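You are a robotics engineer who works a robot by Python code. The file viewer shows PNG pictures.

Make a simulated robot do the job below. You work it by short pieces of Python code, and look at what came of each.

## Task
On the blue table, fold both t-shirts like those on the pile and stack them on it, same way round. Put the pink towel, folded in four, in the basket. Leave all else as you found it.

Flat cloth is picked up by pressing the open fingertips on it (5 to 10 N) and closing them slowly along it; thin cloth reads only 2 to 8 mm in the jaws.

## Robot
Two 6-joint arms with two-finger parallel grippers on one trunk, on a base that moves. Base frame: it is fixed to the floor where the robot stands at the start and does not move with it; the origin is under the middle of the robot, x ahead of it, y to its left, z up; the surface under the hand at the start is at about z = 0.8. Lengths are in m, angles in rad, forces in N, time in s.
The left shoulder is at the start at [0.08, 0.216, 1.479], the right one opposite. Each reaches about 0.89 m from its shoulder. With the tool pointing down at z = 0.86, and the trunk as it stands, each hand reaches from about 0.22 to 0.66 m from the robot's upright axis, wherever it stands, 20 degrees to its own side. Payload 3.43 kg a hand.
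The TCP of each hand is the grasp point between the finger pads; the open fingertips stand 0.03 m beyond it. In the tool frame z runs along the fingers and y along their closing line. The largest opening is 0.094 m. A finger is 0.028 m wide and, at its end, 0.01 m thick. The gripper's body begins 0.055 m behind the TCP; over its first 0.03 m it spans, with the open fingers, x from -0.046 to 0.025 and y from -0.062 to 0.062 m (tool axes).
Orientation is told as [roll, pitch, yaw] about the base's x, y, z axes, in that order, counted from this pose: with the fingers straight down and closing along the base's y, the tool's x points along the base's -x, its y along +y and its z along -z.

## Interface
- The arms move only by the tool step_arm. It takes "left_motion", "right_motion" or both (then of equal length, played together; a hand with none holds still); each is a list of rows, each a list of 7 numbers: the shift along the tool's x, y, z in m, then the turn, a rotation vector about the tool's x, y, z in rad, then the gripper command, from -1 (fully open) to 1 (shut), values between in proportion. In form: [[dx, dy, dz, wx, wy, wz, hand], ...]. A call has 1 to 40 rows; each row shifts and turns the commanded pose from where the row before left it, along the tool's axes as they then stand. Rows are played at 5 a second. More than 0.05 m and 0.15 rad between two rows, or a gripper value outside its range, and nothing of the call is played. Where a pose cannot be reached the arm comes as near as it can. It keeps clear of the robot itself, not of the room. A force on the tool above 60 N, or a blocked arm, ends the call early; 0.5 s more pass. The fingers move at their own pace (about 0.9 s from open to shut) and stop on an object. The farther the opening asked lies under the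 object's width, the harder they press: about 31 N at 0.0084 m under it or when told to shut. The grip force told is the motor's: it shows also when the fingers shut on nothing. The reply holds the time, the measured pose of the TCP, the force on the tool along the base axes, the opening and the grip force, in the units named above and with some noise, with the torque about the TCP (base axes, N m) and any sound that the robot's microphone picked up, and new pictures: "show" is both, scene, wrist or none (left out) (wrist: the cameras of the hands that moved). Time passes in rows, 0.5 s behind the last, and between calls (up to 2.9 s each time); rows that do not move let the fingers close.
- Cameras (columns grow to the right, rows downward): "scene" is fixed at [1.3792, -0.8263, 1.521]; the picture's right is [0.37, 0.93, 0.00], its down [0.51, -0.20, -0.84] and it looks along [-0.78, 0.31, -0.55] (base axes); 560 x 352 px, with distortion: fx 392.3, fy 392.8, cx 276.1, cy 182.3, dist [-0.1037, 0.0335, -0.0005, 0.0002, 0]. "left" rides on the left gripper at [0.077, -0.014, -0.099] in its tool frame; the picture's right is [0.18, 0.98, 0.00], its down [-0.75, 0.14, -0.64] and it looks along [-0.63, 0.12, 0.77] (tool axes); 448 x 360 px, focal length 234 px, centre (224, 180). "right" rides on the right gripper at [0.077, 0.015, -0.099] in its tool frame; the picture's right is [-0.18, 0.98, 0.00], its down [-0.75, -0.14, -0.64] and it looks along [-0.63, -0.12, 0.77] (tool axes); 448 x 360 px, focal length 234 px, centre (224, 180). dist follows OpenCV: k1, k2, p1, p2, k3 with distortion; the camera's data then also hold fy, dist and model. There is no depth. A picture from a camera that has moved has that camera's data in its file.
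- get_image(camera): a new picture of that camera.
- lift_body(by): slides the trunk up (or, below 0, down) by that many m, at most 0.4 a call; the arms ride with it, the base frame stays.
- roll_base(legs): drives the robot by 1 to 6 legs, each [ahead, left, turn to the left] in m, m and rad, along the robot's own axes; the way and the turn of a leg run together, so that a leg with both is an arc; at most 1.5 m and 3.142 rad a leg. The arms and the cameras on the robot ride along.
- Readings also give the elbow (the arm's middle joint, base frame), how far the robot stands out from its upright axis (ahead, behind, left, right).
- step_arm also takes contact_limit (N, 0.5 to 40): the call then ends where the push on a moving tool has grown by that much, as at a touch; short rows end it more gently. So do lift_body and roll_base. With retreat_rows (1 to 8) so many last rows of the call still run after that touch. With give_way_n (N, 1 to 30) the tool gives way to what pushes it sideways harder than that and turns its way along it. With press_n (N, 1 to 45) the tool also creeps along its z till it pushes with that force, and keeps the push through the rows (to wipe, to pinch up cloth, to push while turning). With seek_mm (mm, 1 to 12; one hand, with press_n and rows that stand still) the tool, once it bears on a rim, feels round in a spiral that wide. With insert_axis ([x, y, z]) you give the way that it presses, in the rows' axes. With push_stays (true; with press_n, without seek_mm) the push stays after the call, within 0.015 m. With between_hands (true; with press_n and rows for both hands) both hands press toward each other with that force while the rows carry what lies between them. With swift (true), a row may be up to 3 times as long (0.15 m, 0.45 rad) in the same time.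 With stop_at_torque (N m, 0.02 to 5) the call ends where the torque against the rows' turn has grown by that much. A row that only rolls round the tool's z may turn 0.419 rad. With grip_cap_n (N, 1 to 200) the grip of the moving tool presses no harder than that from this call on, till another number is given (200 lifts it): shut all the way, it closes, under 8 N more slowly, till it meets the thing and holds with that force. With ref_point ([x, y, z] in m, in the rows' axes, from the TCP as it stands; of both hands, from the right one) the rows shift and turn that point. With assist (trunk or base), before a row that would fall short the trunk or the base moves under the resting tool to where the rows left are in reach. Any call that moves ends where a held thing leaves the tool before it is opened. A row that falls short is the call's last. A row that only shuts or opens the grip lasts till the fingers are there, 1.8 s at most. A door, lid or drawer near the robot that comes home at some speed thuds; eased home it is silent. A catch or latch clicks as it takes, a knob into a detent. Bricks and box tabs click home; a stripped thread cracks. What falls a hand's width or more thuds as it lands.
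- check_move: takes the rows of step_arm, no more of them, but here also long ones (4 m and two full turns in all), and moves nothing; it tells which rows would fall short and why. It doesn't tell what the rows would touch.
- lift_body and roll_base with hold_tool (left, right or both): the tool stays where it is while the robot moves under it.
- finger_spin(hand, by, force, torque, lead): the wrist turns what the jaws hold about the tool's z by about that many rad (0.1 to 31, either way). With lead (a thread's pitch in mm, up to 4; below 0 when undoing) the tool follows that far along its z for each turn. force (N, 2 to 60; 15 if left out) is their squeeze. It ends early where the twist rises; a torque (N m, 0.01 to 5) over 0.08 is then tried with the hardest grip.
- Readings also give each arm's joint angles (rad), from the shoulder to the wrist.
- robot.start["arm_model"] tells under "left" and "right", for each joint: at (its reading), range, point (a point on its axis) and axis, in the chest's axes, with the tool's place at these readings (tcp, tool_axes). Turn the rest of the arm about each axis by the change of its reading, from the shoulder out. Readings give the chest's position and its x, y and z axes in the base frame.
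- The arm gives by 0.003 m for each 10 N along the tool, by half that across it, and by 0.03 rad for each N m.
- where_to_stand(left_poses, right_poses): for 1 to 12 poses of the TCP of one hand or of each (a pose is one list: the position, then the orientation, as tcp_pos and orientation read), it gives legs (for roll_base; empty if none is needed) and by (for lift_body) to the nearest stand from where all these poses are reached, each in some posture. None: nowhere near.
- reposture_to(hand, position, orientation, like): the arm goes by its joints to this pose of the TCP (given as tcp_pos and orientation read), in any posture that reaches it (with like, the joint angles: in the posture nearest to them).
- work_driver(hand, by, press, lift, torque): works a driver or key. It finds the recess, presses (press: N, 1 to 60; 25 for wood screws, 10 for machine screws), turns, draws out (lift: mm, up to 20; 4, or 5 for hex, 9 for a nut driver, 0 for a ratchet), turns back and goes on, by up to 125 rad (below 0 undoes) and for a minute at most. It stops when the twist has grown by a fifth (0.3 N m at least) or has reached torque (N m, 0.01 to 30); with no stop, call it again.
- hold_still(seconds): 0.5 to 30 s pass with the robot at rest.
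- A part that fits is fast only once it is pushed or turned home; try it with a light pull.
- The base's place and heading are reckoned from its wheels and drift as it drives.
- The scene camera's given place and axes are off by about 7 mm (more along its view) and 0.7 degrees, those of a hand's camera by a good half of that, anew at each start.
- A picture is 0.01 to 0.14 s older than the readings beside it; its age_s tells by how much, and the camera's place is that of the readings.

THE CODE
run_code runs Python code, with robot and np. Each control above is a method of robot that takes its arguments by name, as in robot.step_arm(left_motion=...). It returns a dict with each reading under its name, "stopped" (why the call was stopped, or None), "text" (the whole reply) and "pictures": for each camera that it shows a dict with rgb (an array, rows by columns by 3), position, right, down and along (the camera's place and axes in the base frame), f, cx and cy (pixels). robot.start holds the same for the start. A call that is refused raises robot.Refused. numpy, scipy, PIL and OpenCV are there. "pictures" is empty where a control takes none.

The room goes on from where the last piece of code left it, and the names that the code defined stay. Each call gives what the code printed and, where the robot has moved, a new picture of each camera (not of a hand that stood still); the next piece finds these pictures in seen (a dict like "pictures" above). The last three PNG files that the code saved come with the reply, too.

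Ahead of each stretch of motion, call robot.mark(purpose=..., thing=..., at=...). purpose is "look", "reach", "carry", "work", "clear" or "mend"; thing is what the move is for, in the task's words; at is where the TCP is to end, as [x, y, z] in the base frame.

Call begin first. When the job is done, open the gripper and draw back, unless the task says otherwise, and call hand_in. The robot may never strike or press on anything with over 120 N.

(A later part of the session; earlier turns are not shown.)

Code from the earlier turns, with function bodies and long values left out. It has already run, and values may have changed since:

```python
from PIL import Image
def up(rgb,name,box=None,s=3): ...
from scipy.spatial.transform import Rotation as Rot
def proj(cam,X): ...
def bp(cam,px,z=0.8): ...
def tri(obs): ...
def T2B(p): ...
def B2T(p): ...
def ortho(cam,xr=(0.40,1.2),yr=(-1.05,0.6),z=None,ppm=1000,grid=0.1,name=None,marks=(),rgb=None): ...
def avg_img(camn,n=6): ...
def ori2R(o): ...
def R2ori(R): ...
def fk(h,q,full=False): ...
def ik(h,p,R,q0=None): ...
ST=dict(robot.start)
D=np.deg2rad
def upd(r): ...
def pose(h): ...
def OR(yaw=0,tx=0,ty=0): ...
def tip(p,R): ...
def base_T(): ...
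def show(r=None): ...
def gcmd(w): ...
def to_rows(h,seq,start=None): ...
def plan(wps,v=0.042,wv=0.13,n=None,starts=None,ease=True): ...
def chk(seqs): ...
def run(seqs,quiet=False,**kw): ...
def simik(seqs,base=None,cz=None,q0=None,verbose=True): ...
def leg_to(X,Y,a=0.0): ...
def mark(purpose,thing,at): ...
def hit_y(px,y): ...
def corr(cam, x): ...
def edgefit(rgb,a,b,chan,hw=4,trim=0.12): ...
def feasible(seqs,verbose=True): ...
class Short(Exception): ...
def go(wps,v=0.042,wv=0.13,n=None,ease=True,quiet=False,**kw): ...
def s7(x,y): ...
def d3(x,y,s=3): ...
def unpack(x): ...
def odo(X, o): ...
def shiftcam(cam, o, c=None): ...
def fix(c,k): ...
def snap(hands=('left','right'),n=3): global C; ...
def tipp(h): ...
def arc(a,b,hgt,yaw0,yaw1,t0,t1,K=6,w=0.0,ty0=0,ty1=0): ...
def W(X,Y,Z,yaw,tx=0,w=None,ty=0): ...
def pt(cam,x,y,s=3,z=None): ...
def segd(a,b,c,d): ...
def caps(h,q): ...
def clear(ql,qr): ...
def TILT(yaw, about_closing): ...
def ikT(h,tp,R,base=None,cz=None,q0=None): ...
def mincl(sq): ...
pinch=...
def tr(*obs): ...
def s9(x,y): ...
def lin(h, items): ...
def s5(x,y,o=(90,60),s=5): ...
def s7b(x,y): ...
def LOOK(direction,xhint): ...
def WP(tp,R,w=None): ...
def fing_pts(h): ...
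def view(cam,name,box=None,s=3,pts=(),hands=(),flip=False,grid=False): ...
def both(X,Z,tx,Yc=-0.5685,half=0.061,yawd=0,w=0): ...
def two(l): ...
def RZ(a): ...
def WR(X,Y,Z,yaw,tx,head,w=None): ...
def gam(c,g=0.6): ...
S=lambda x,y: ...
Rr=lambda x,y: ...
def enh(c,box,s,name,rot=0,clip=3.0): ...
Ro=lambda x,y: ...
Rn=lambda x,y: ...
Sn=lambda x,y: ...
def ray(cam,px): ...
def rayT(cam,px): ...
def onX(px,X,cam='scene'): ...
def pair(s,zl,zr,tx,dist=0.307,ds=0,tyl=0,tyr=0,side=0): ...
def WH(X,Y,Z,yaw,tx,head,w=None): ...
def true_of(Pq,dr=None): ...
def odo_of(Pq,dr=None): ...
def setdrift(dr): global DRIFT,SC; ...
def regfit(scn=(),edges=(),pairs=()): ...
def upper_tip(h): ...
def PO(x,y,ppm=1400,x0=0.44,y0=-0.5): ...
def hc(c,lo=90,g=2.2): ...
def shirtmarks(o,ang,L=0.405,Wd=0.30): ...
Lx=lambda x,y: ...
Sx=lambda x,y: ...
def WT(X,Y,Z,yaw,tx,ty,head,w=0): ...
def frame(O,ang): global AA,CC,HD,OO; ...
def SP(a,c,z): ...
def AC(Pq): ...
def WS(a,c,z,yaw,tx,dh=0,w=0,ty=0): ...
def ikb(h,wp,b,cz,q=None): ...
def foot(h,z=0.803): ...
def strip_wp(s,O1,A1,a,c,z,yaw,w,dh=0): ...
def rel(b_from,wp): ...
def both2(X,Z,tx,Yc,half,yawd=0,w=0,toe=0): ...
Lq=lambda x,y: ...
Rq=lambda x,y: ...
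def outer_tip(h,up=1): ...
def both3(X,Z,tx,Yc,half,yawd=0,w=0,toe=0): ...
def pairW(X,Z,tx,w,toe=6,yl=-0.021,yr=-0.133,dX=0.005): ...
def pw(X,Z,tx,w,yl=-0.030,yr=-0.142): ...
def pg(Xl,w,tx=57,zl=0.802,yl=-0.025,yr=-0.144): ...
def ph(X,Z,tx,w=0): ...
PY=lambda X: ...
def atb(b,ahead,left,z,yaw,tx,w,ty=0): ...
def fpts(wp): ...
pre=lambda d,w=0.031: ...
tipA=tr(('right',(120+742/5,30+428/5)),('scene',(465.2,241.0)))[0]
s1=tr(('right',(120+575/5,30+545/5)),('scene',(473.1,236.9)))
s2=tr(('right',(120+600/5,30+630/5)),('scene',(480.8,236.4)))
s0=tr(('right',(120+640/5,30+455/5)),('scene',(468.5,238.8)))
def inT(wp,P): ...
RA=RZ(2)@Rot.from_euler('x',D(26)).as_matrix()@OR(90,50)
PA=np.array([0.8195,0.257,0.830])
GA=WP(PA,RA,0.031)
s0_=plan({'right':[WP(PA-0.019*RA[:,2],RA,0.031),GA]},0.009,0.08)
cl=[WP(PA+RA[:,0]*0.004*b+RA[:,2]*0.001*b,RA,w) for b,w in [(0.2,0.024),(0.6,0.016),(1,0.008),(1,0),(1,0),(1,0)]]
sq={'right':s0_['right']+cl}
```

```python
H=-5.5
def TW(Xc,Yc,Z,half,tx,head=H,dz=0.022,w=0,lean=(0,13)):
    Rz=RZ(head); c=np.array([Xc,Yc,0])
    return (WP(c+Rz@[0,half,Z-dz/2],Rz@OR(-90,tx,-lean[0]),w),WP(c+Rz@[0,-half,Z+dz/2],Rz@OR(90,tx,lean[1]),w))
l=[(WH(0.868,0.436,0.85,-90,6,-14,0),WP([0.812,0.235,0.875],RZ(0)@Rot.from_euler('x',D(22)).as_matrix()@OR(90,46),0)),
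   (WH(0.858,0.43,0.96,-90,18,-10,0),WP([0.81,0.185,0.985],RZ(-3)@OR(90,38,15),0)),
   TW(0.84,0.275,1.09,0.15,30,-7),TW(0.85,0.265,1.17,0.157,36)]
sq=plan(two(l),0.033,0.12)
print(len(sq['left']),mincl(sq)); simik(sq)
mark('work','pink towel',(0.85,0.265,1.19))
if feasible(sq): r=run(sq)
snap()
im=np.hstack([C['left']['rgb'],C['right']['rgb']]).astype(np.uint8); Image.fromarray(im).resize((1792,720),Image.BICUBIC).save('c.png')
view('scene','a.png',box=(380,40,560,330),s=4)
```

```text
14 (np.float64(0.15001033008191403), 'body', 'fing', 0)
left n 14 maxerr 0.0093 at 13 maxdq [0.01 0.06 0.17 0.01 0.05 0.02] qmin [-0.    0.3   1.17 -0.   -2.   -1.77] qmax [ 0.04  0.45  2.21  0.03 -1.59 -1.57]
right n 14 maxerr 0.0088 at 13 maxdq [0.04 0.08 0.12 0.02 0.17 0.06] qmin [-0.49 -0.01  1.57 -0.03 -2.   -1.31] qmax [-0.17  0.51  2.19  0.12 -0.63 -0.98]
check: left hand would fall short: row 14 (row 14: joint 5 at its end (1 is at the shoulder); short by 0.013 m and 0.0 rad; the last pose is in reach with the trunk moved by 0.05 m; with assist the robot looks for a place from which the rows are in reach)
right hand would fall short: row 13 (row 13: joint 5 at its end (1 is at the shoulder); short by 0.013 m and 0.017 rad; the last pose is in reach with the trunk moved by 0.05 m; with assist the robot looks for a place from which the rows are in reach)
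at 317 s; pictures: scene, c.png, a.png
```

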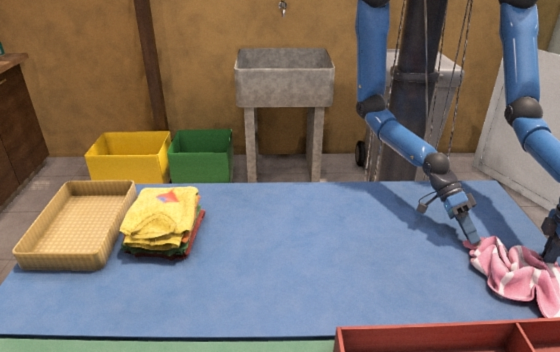

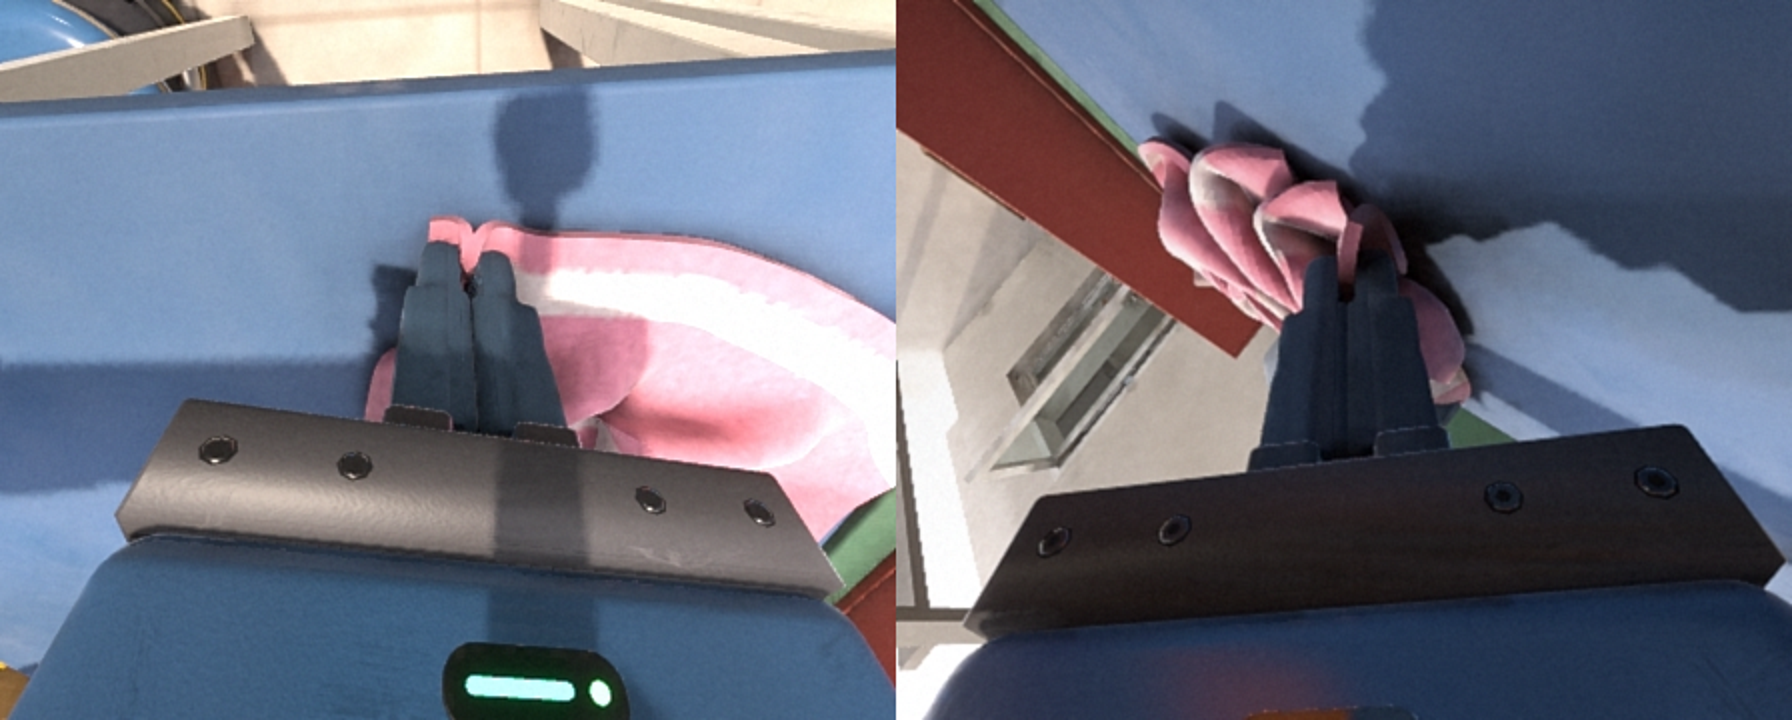

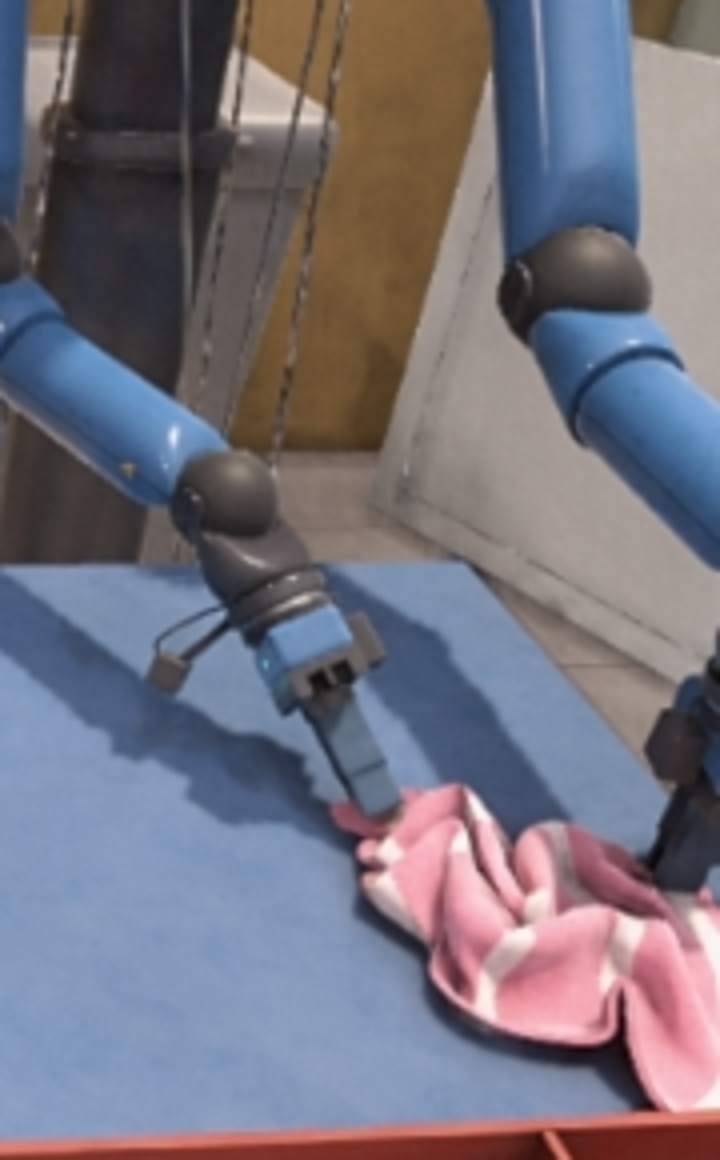

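```python
l=[(WH(0.868,0.436,0.85,-90,6,-14,0),WP([0.812,0.235,0.875],RZ(0)@Rot.from_euler('x',D(22)).as_matrix()@OR(90,46),0)),
   (WH(0.858,0.43,0.95,-90,18,-10,0),WP([0.815,0.18,0.975],RZ(-3)@OR(90,38,15),0)),
   TW(0.845,0.268,1.07,0.157,30)]
sq=plan(two(l),0.033,0.12)
mark('work','pink towel',(0.83,0.268,1.195))
if feasible(sq):
    r=run(sq,quiet=True)
    if not r['stopped']: r=upd(robot.lift_body(by=0.10))
    show(r)
snap()
im=np.hstack([C['left']['rgb'],C['right']['rgb']]).astype(np.uint8); Image.fromarray(im).resize((1792,720),Image.BICUBIC).save('c.png')
view('scene','a.png',box=(380,40,560,330),s=4)
```

```text
left tcp [0.8447 0.4254 1.1799] tip [0.8597 0.424  1.154 ] z [ 0.5  -0.05 -0.86] y [ 0.86 -0.08  0.5 ] F [ 0.4  0.7 -2. ] w 0.0043 g 6.2 q [ 0.01  0.31  0.    2.08  0.   -1.86 -1.57]
right tcp [0.8159 0.1069 1.2053] tip [0.8313 0.1119 1.18  ] z [ 0.51  0.17 -0.84] y [-0.86  0.14 -0.49] F [-0.7 -2.1 -0.9] w 0.003 g 22.7 q [-0.18  0.37  0.    2.07  0.13 -1.88 -1.32]
t 321.6 base [ 0.2553  0.2643 -0.096 ] chest z 1.4845 stopped None
>> ['stops so far: 1']
at 323 s; pictures: scene, right, left, c.png, a.png
```

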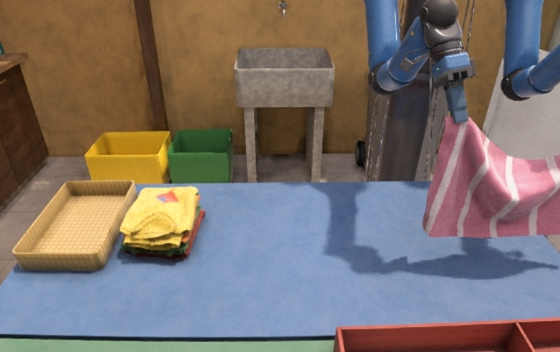

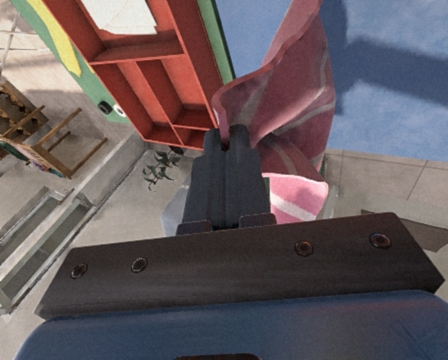

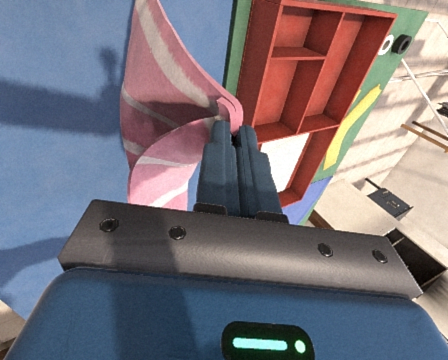

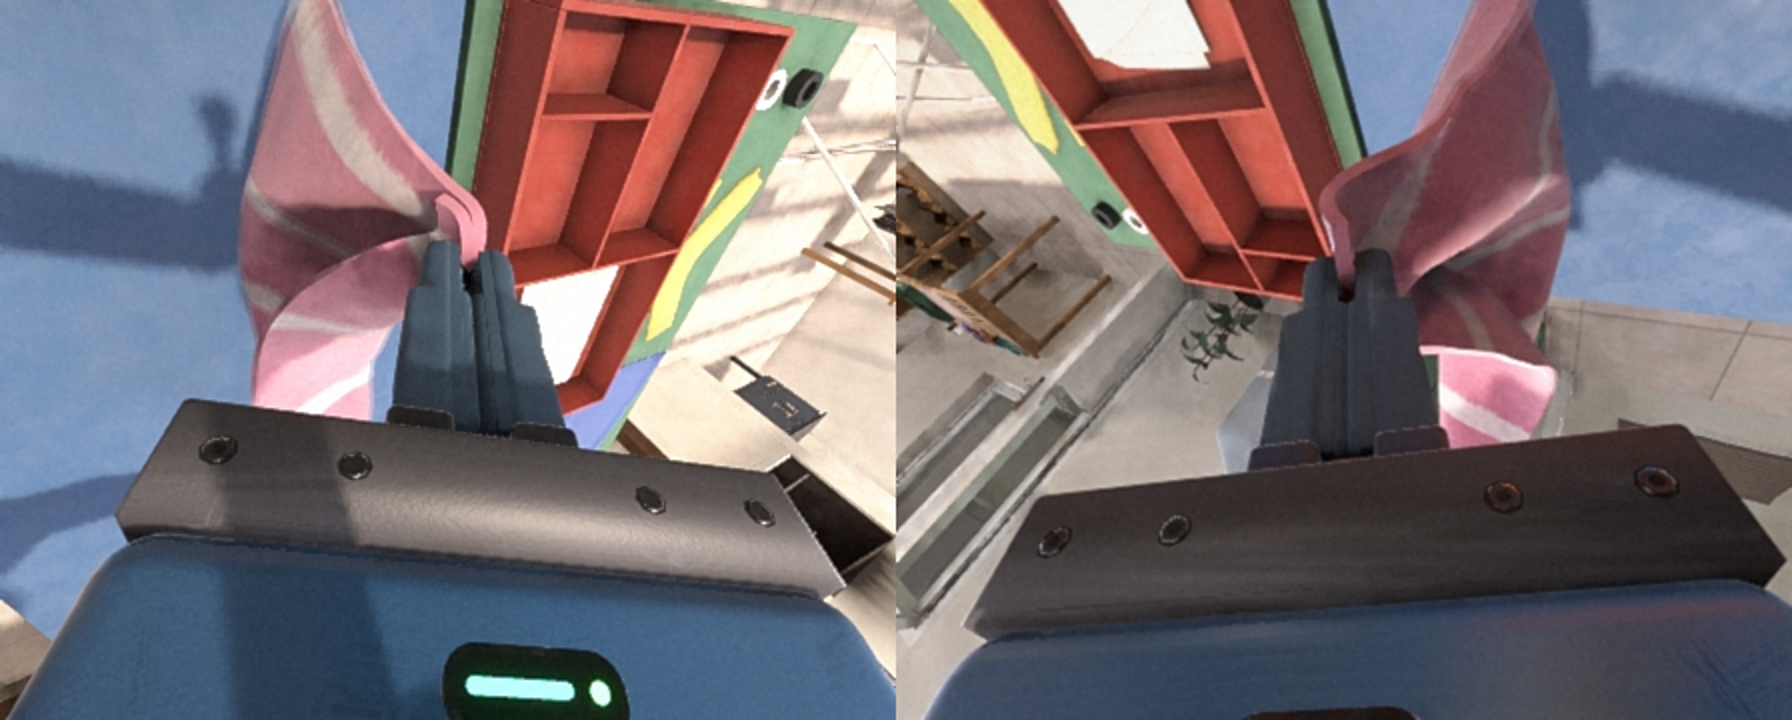

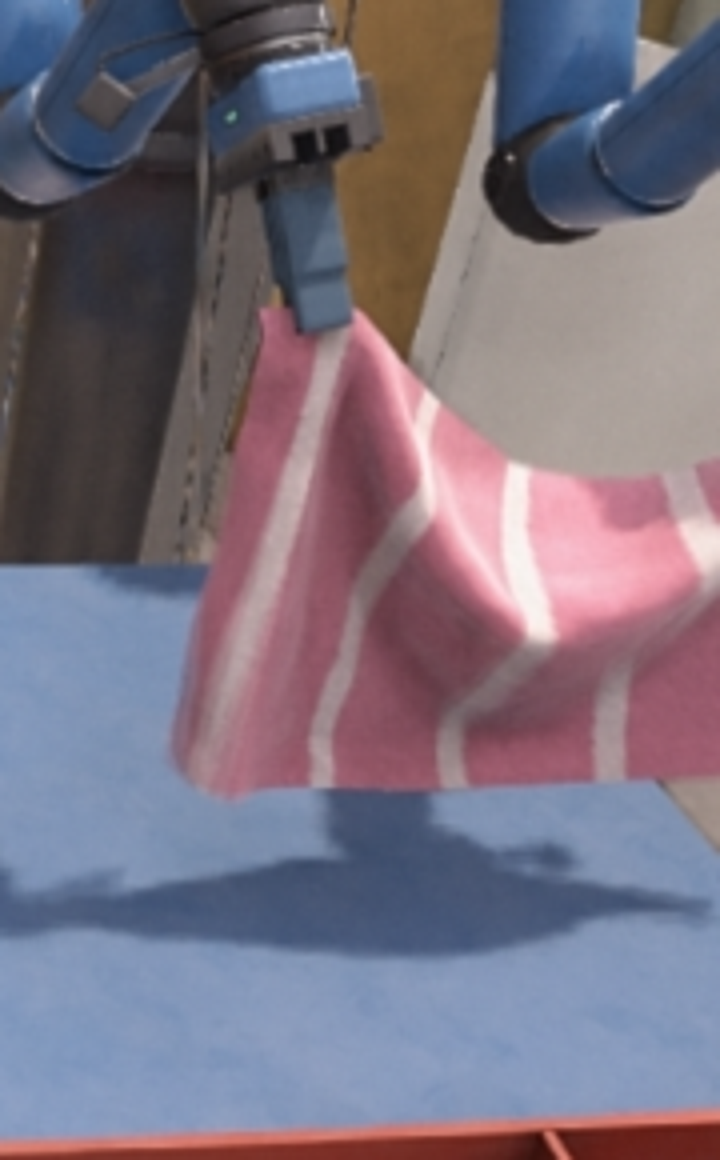

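```python
def onP(cam,px,P0,n):
    o,d=rayT(C[cam] if isinstance(cam,str) else cam,px); return o+d*((np.asarray(P0)-o)@n)/(d@n)
n=RZ(-5.5)@[1,0,0]
for X in (0.82,0.845):
    P=[onP('scene',(380+x/4,40+y/4),[X,0.27,0],n) for x,y in[(172,760),(205,790),(322,788),(455,787),(610,782),(262,310)]]
    print(np.round(P,3), np.linalg.norm(np.diff(P,axis=0),axis=1).round(3))
print(ST['left_grasp_force'],ST['left_gripper_width'])
```

```text
[[0.804 0.104 0.867]
 [0.807 0.131 0.842]
 [0.814 0.207 0.846]
 [0.822 0.295 0.849]
 [0.832 0.398 0.856]
 [0.803 0.092 1.179]] [0.036 0.077 0.089 0.103 0.446]
[[0.828 0.091 0.887]
 [0.83  0.117 0.863]
 [0.837 0.191 0.867]
 [0.846 0.277 0.87 ]
 [0.855 0.376 0.877]
 [0.827 0.08  1.19 ]] [0.035 0.075 0.086 0.1   0.432]
6.2 0.0043
at 323 s; pictures: none, as the robot has not moved
```

```python
b=base_T(); hb=np.degrees(b[2])
def pair(c,head,half,z,tx=0,w=0,ty=0):
    Rz=RZ(head); c=np.array([c[0],c[1],0])
    return (WP(c+Rz@[0,half,z],Rz@OR(-90,tx,-ty),w),WP(c+Rz@[0,-half,z],Rz@OR(90,tx,ty),w))
def bpos(ahead,left,b=None):
    b=base_T() if b is None else b; return (np.array([b[0],b[1],0])+RZ(np.degrees(b[2]))@[ahead,left,0])[:2]
for cz in (1.4845,1.42):
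 for relh in (-45,-60,-75,-90):
  out=[]
  for ahead in (0.36,0.44,0.52):
    for left in (-0.1,0,0.1):
        wl,wr=pair(bpos(ahead,left),hb+relh,0.06,0.803,0,0.05)
        ql,e1=ikb('left',wl,b,cz); qr,e2=ikb('right',wr,b,cz)
        out.append('%.3f/%.3f'%(max(e1,e2),clear(ql,qr)[0]))
  print(cz,relh,out)
```

```text
1.4845 -45 ['0.000/0.030', '0.000/0.025', '0.000/0.012', '0.000/0.028', '0.000/0.022', '0.000/0.010', '0.022/0.026', '0.000/0.021', '0.000/0.010']
1.4845 -60 ['0.000/0.024', '0.000/0.014', '0.000/-0.005', '0.000/0.021', '0.000/0.009', '0.000/-0.008', '0.031/0.017', '0.005/0.011', '0.000/-0.005']
1.4845 -75 ['0.000/0.012', '0.000/-0.003', '0.000/-0.025', '0.000/0.010', '0.000/-0.007', '0.000/-0.028', '0.039/0.003', '0.011/-0.002', '0.000/-0.019']
1.4845 -90 ['0.000/-0.005', '0.000/-0.023', '0.000/-0.047', '0.005/-0.001', '0.000/-0.027', '0.000/-0.048', '0.046/-0.013', '0.016/-0.016', '0.000/-0.028']
1.42 -45 ['0.000/0.030', '0.000/0.025', '0.000/0.012', '0.000/0.028', '0.000/0.022', '0.000/0.009', '0.000/0.026', '0.000/0.019', '0.000/0.007']
1.42 -60 ['0.000/0.023', '0.000/0.013', '0.000/-0.006', '0.000/0.019', '0.000/0.008', '0.000/-0.010', '0.001/0.018', '0.000/0.004', '0.000/-0.012']
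1.42 -75 ['0.000/0.010', '0.000/-0.004', '0.000/-0.027', '0.000/0.003', '0.000/-0.012', '0.000/-0.032', '0.009/0.004', '0.000/-0.015', '0.000/-0.034']
1.42 -90 ['0.000/-0.008', '0.000/-0.026', '0.000/-0.051', '0.000/-0.016', '0.000/-0.034', '0.000/-0.058', '0.016/-0.013', '0.000/-0.035', '0.000/-0.059']
at 323 s; pictures: none, as the robot has not moved
```

```python
H1=-30; dirv=RZ(H1)@np.array([1,0,0.]); Cc=np.array([0.70,-0.13,0]); P0=Cc-0.08*dirv
path=[(-0.02,1.14,36),(0.01,1.105,33),(0.08,1.05,28),(0.16,0.975,24),(0.17,0.95,24),(0.12,0.93,22),(0.06,0.885,18),(0.025,0.83,10),(0.02,0.808,0)]
for hb1 in(-20,-25):
  for ahead in (0.46,0.50,0.54):
    bb=P0-RZ(hb1)@[ahead,0.01,0]; b1=(bb[0],bb[1],D(hb1)); es=[];q5=[]
    q={h:np.array(ST[h+'_joint angles']) for h in('left','right')}
    for s,z,tx in path:
        c=P0+s*dirv; wl,wr=TW(c[0],c[1],z,0.2,tx,H1)
        q['left'],e1=ikb('left',wl,b1,1.4845,q['left']); q['right'],e2=ikb('right',wr,b1,1.4845,q['right'])
        es.append(max(e1,e2)); q5.append(min(q['left'][5],q['right'][5]))
    print(hb1,ahead,np.round(bb[:2],3),np.round(es,3),np.round(q5,2))
```

```text
-20 0.46 [0.195 0.058] [0.033 0.    0.    0.    0.    0.    0.    0.    0.   ] [-1.75 -1.69 -1.63 -1.45 -1.36 -1.37 -1.33 -1.32 -1.43]
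-20 0.5 [0.157 0.072] [0.003 0.    0.    0.    0.    0.    0.    0.    0.   ] [-1.76 -1.7  -1.61 -1.41 -1.32 -1.35 -1.32 -1.31 -1.4 ]
-20 0.54 [0.12  0.085] [0.    0.    0.    0.    0.    0.    0.    0.    0.001] [-1.76 -1.69 -1.58 -1.36 -1.27 -1.31 -1.29 -1.28 -1.36]
-25 0.46 [0.21  0.095] [0.018 0.    0.    0.    0.    0.    0.    0.    0.   ] [-1.78 -1.72 -1.64 -1.44 -1.36 -1.38 -1.34 -1.34 -1.44]
-25 0.5 [0.173 0.112] [0. 0. 0. 0. 0. 0. 0. 0. 0.] [-1.77 -1.71 -1.61 -1.4  -1.31 -1.34 -1.33 -1.32 -1.4 ]
-25 0.54 [0.137 0.129] [0. 0. 0. 0. 0. 0. 0. 0. 0.] [-1.76 -1.7  -1.58 -1.33 -1.24 -1.29 -1.29 -1.28 -1.34]
at 323 s; pictures: none, as the robot has not moved
```

```python
hb1=-22; bb=P0-RZ(hb1)@[0.54,0.01,0]; b1=(bb[0],bb[1],D(hb1)); print(b1)
c=P0-0.012*dirv
sq=plan(two([tuple(rel(b1,w) for w in TW(c[0],c[1],1.162,0.1925,35,H1))]),0.02,0.1)
mark('carry','pink towel',(c[0],c[1],1.19))
if feasible(sq):
    r=run(sq)
    if not r['stopped']:
        r=upd(robot.roll_base(legs=[leg_to(*b1)])); show(r)
snap()
im=np.hstack([C['left']['rgb'],C['right']['rgb']]).astype(np.uint8); Image.fromarray(im).resize((1792,720),Image.BICUBIC).save('c.png')
view('scene','a.png',box=(180,20,480,290),s=4,hands=('left','right'))
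```

```text
(np.float64(0.12629262029702049), np.float64(0.10301572189892462), np.float64(-0.3839724354387525))
left tcp [0.8101 0.4166 1.1766] tip [0.8269 0.4126 1.152 ] z [ 0.56 -0.13 -0.82] y [ 0.8  -0.19  0.57] F [ 2.6 -1.9 -3.3] w 0.0043 g 6.2 q [ 0.02  0.18  0.    2.22  0.09 -1.8  -1.68]
right tcp [0.7185 0.0366 1.198 ] tip [0.7365 0.0388 1.1741] z [ 0.6   0.07 -0.8 ] y [-0.78  0.26 -0.57] F [ 0.4 -0.3 -0.4] w 0.003 g 22.4 q [-0.03  0.08  0.    2.43  0.11 -1.87 -1.33]
t 324.9 base [ 0.2553  0.2643 -0.096 ] chest z 1.4845 stopped None
>> ["left joints allow a turn about the tool's z of: [1.222, -4.538]", "right joints allow a turn about the tool's z of: [4.189, -1.571]", 'stops so far: 1']
left tcp [0.7006 0.0827 1.177 ] tip [0.7154 0.074  1.1524] z [ 0.5  -0.29 -0.82] y [ 0.71 -0.42  0.57] F [ 1.2 -1.1 -1.1] w 0.0043 g 6.2 q [ 0.02  0.18  0.    2.22  0.09 -1.8  -1.68]
right tcp [ 0.5021 -0.2539  1.1979] tip [ 0.52   -0.2571  1.174 ] z [ 0.6  -0.11 -0.8 ] y [-0.67  0.47 -0.57] F [-0.2 -0.3 -1.3] w 0.003 g 22.4 q [-0.03  0.08  0.    2.43  0.12 -1.87 -1.33]
t 327.5 base [ 0.125   0.1014 -0.396 ] chest z 1.4845 stopped None
>> ['stops so far: 1']
at 329 s; pictures: scene, right, left, c.png, a.png
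```

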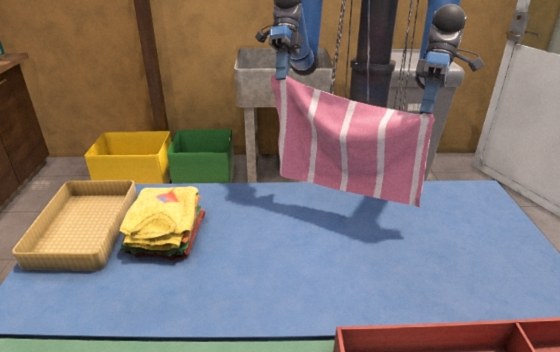

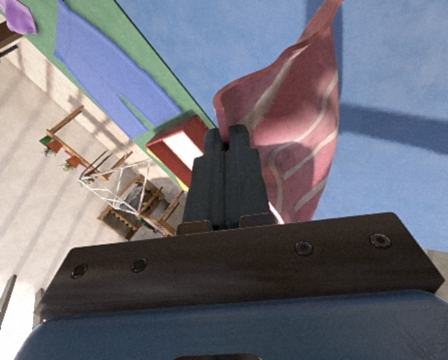

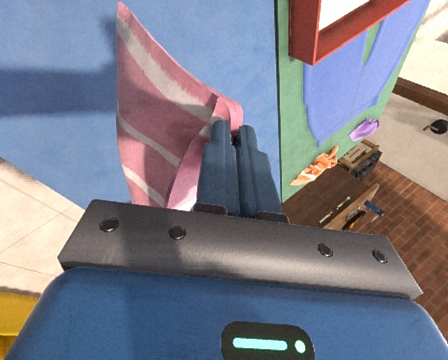

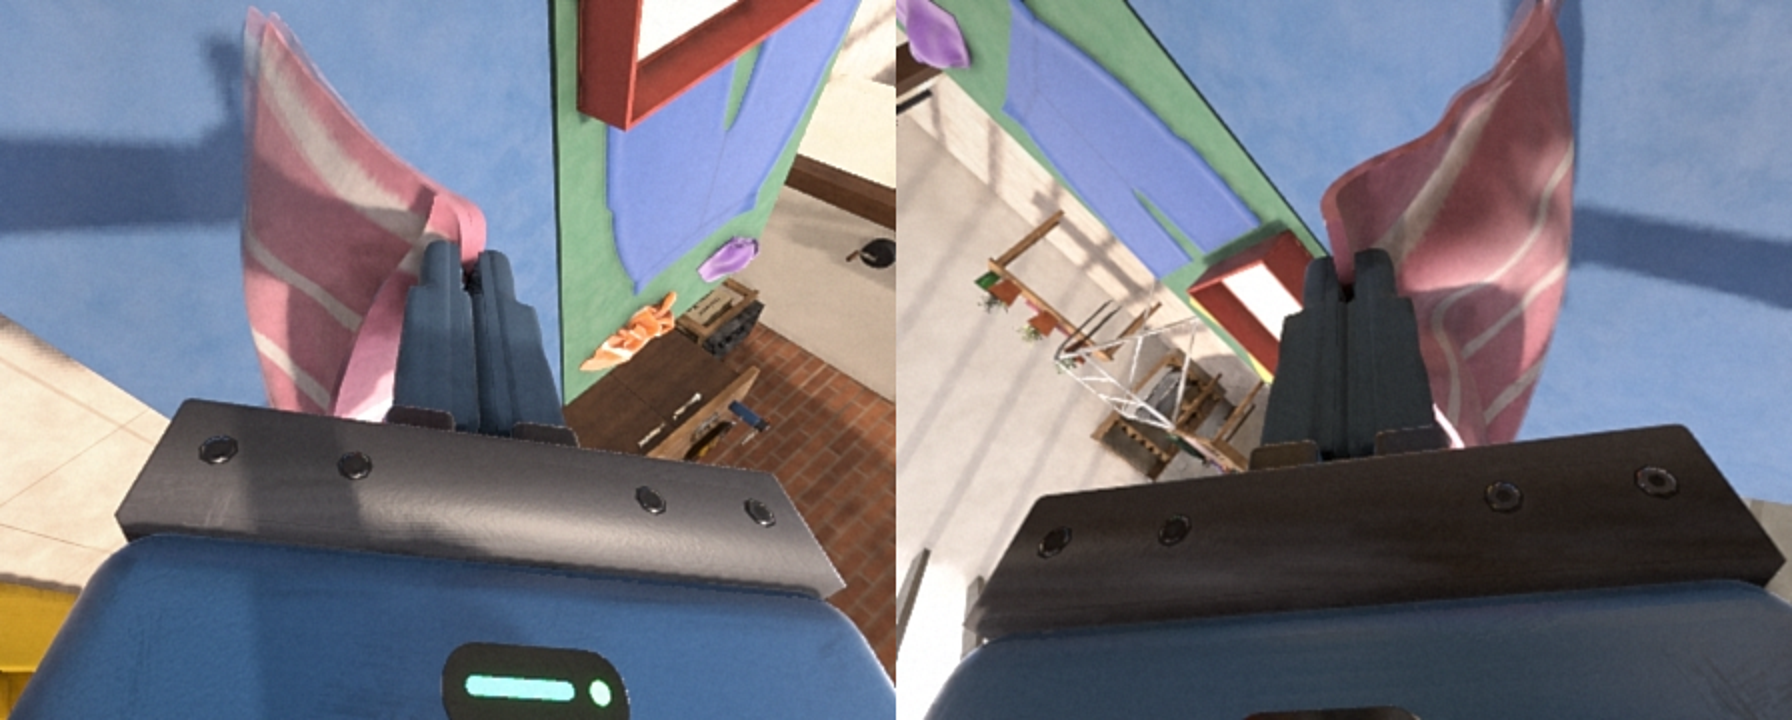

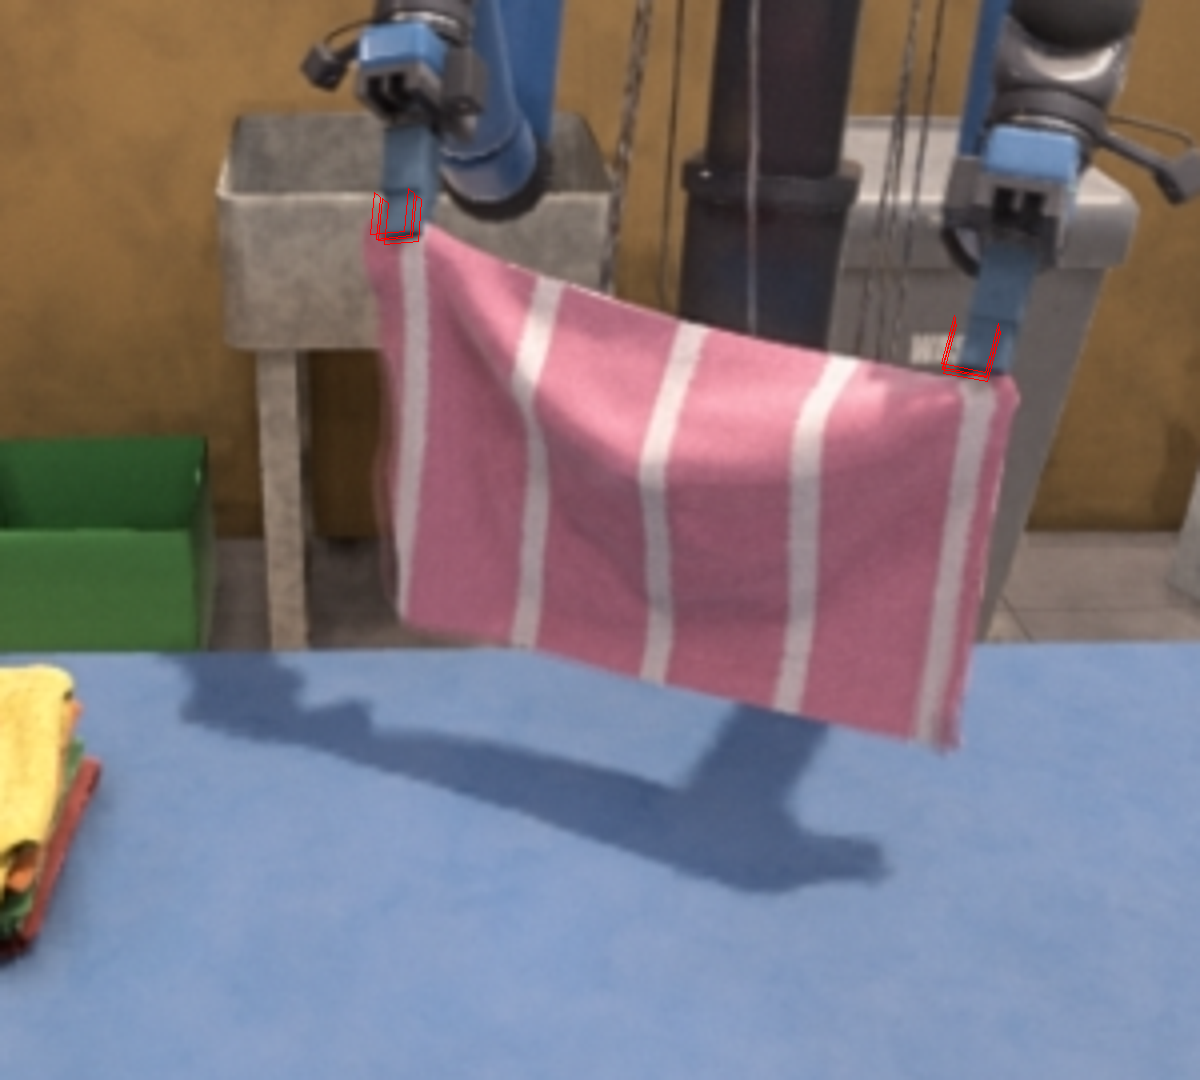

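```python
e1=pt('left',549,2,2); e2=pt('left',563,400,2); e3=pt('right',1132-896,2,2); e4=pt('right',1328-896,250,2)
print(e1,e2,e3,e4)
dr=regfit(scn=[(outer_tip('right'),np.array([180+401/4,20+239/4])),(outer_tip('left'),np.array([180+982/4,20+376/4]))],edges=[(e,1.067) for e in(e1,e2,e3,e4)])
setdrift(dr)
C={c:fix(avg_img(c,1),c) for c in('scene','left','right')}
im=np.hstack([C['left']['rgb'],C['right']['rgb']]).astype(np.uint8); Image.fromarray(im).resize((1792,720),Image.BICUBIC).save('c.png')
view('scene','a.png',box=(250,60,450,220),s=6,hands=('left','right'))
```

```text
[ 1.06043402 -0.04815254  0.803     ] [ 1.02433318 -0.93430747  0.803     ] [ 1.03667812 -0.53566444  0.803     ] [ 1.05595548 -0.12154295  0.803     ]
[0.0116 0.0247 0.0397] [-0.001  -0.0012  0.0009 -0.0027  0.002   0.0011 -0.0024  0.0004  0.0002]
at 332 s; pictures: c.png, a.png
```

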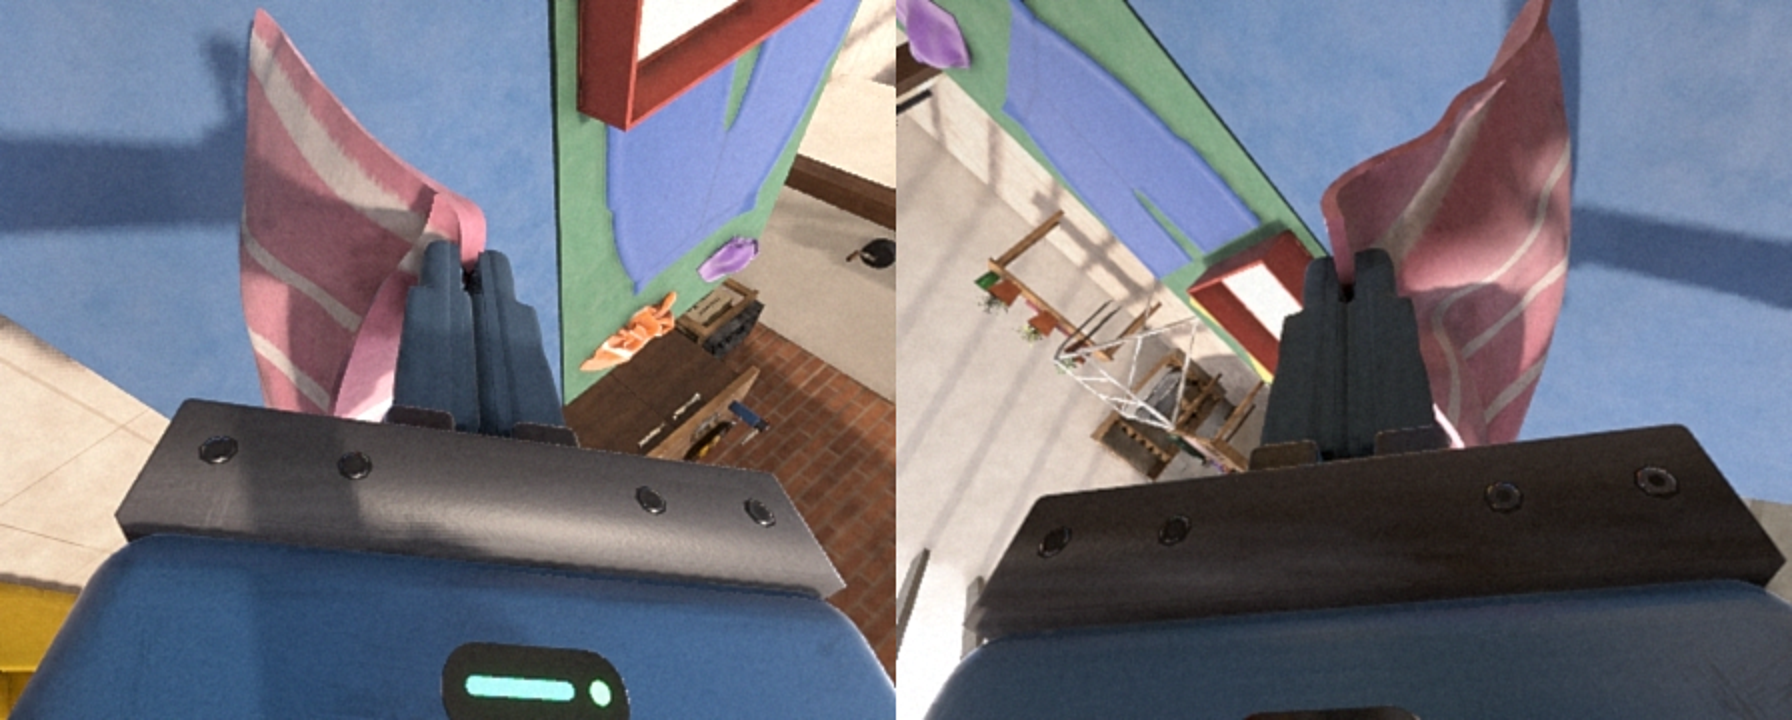

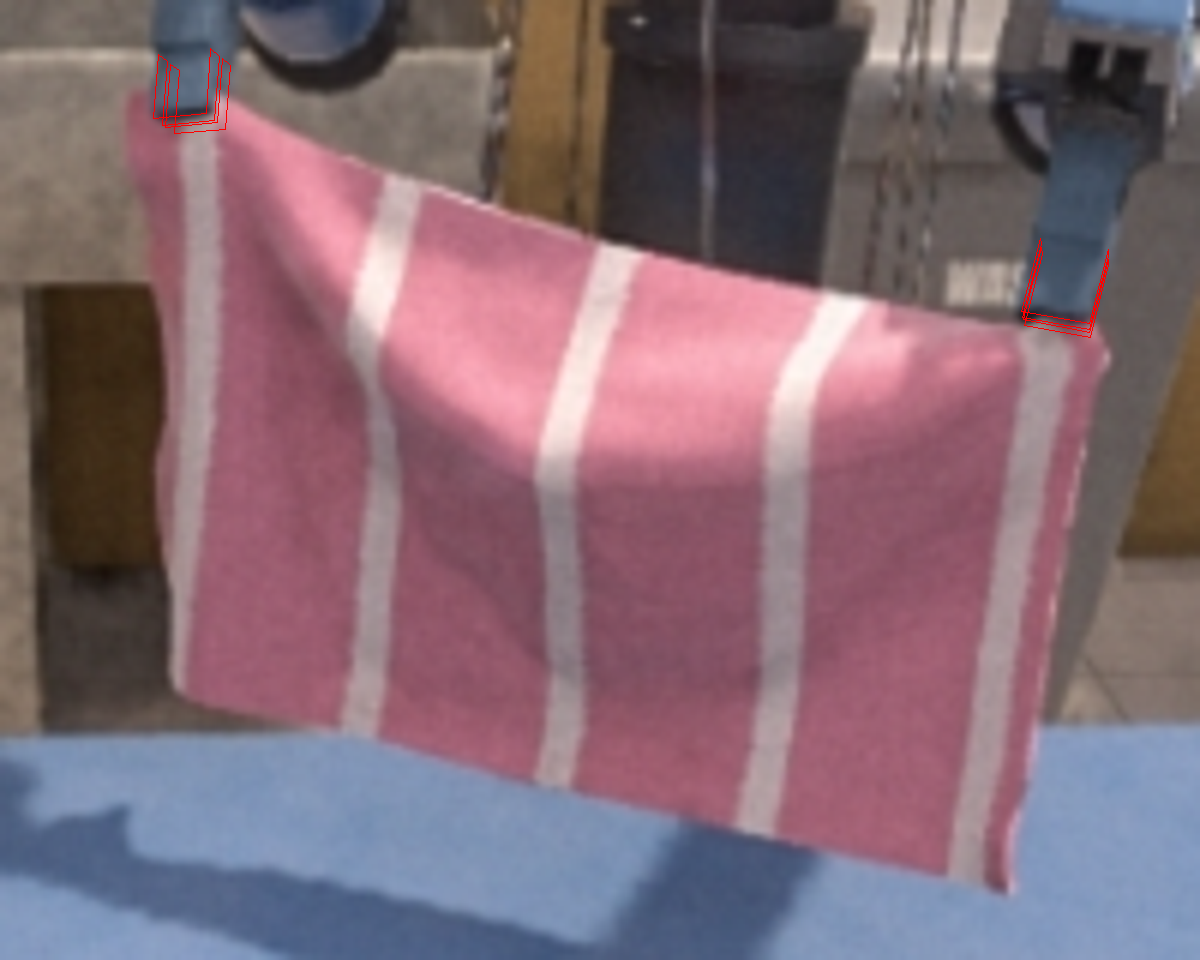

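```python
S6=lambda x,y:(250+x/6,60+y/6)
cB=tr(('left',(258/2,10/2)),('scene',S6(1012,893))); print('corner L',cB)
P1=tr(('left',(256/2,62/2)),('scene',S6(966,882))); P2=tr(('left',(245/2,240/2)),('scene',S6(757,830))); P3=tr(('left',(248/2,333/2)),('scene',S6(555,785)))
P4=tr(('right',((1568-896)/2,160/2)),('scene',S6(360,735))); P3b=tr(('right',((1568-896)/2,268/2)),('scene',S6(555,785)))
for p in(P1,P2,P3,P3b,P4): print(p)
tl,trr=tipp('left'),tipp('right'); hd=np.degrees(np.arctan2(*(tl-trr)[[1,0]]))-90; print('head',hd,tl,trr)
def SC_(P,O=None,hd_=None):
    return (RZ(-(H1 if hd_ is None else hd_))@(np.asarray(P)-np.r_[(P0 if O is None else O)[:2],0])).round(4)
for p in(tl,trr,cB[0],P1[0],P2[0],P3[0],P3b[0],P4[0]): print(SC_(p))
n=RZ(H1)@[1,0,0]
top=[onP('scene',S6(x,y),(tl+trr)/2-0.02*n,n) for x,y in[(200,120),(403,178),(620,245),(845,295),(1050,330)]]
print([SC_(p) for p in top])
print('table near edge',pt('scene',*S6(600,730),1,0.8),pt('scene',*S6(100,738),1,0.8))
```

```text
corner L (array([0.7536, 0.0926, 0.9005]), array([0.002, 0.002]))
(array([0.7392, 0.0732, 0.8987]), array([0.0017, 0.0017]))
(array([ 0.6704, -0.0133,  0.894 ]), array([0.0153, 0.0153]))
(array([ 0.6181, -0.0951,  0.888 ]), array([0.0138, 0.0138]))
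(array([ 0.6333, -0.0738,  0.8963]), array([0.0186, 0.0186]))
(array([ 0.5918, -0.1655,  0.8957]), array([0.0134, 0.0134]))
head -30.546639089758997 [0.71543662 0.07400552 1.15242781] [ 0.52002281 -0.25712464  1.17403543]
[-0.0086  0.1844  1.1524]
[-0.0123 -0.2001  1.174 ]
[0.0151 0.2196 0.9005]
[0.0123 0.1956 0.8987]
[-0.004   0.0863  0.894 ]
[-0.0084 -0.0107  0.888 ]
[-0.0059  0.0153  0.8963]
[ 0.004  -0.0848  0.8957]
[array([-0.0305, -0.204 ,  1.1699]), array([-0.0305, -0.1034,  1.1581]), array([-0.0305, -0.0019,  1.1445]), array([-0.0305,  0.0965,  1.1401]), array([-0.0305,  0.1806,  1.1412])]
table near edge [ 0.45525112 -0.02141296  0.8       ] [ 0.44714449 -0.30243733  0.8       ]
at 332 s; pictures: none, as the robot has not moved
```

```python
def TP(s,z,txl,txr=None,cl=0.196,cr=-0.204,dz=0.022,ds=0.0,w=0,lean=13):
    txr=txl if txr is None else txr; Rz=RZ(H1); o=np.r_[P0[:2],0]
    return (WP(o+Rz@[s+ds/2,cl,z-dz/2],Rz@OR(-90,txl),w),WP(o+Rz@[s-ds/2,cr,z+dz/2],Rz@OR(90,txr,lean),w))
l=[TP(-0.012,1.125,32,cl=0.193,cr=-0.204),TP(0.002,1.083,29),TP(0.047,1.048,26),TP(0.107,0.995,24),TP(0.155,0.947,22),TP(0.167,0.926,22)]
sq=plan(two(l),0.022,0.1); print(len(sq['left']))
mark('work','pink towel',tuple((P0+0.155*dirv)[:2])+(0.955,))
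if feasible(sq): r=run(sq)
snap(n=2)
im=np.hstack([C['left']['rgb'],C['right']['rgb']]).astype(np.uint8); Image.fromarray(im).resize((1792,720),Image.BICUBIC).save('c.png')
view('scene','a.png',box=(230,120,470,300),s=5)
```

```text
16
left tcp [0.8643 0.0028 0.9418] tip [ 0.8741 -0.003   0.914 ] z [ 0.33 -0.19 -0.93] y [ 0.8  -0.47  0.38] F [ 1.7 -0.8 -2.1] w 0.0043 g 6.2 q [-0.02  0.69  0.    0.69  0.05 -1.   -1.71]
right tcp [ 0.661  -0.3495  0.9641] tip [ 0.674  -0.3494  0.9371] z [ 0.43  0.   -0.9 ] y [-0.78  0.5  -0.37] F [-0.1 -0.8  0.5] w 0.003 g 22.8 q [ 0.06  0.44  0.    1.18  0.21 -1.21 -1.53]
t 336.0 base [ 0.1252  0.1016 -0.396 ] chest z 1.4846 stopped None
>> ["left joints allow a turn about the tool's z of: [1.222, -4.712]", "right joints allow a turn about the tool's z of: [4.538, -1.396]", 'stops so far: 1']
at 336 s; pictures: scene, right, left, c.png, a.png
```

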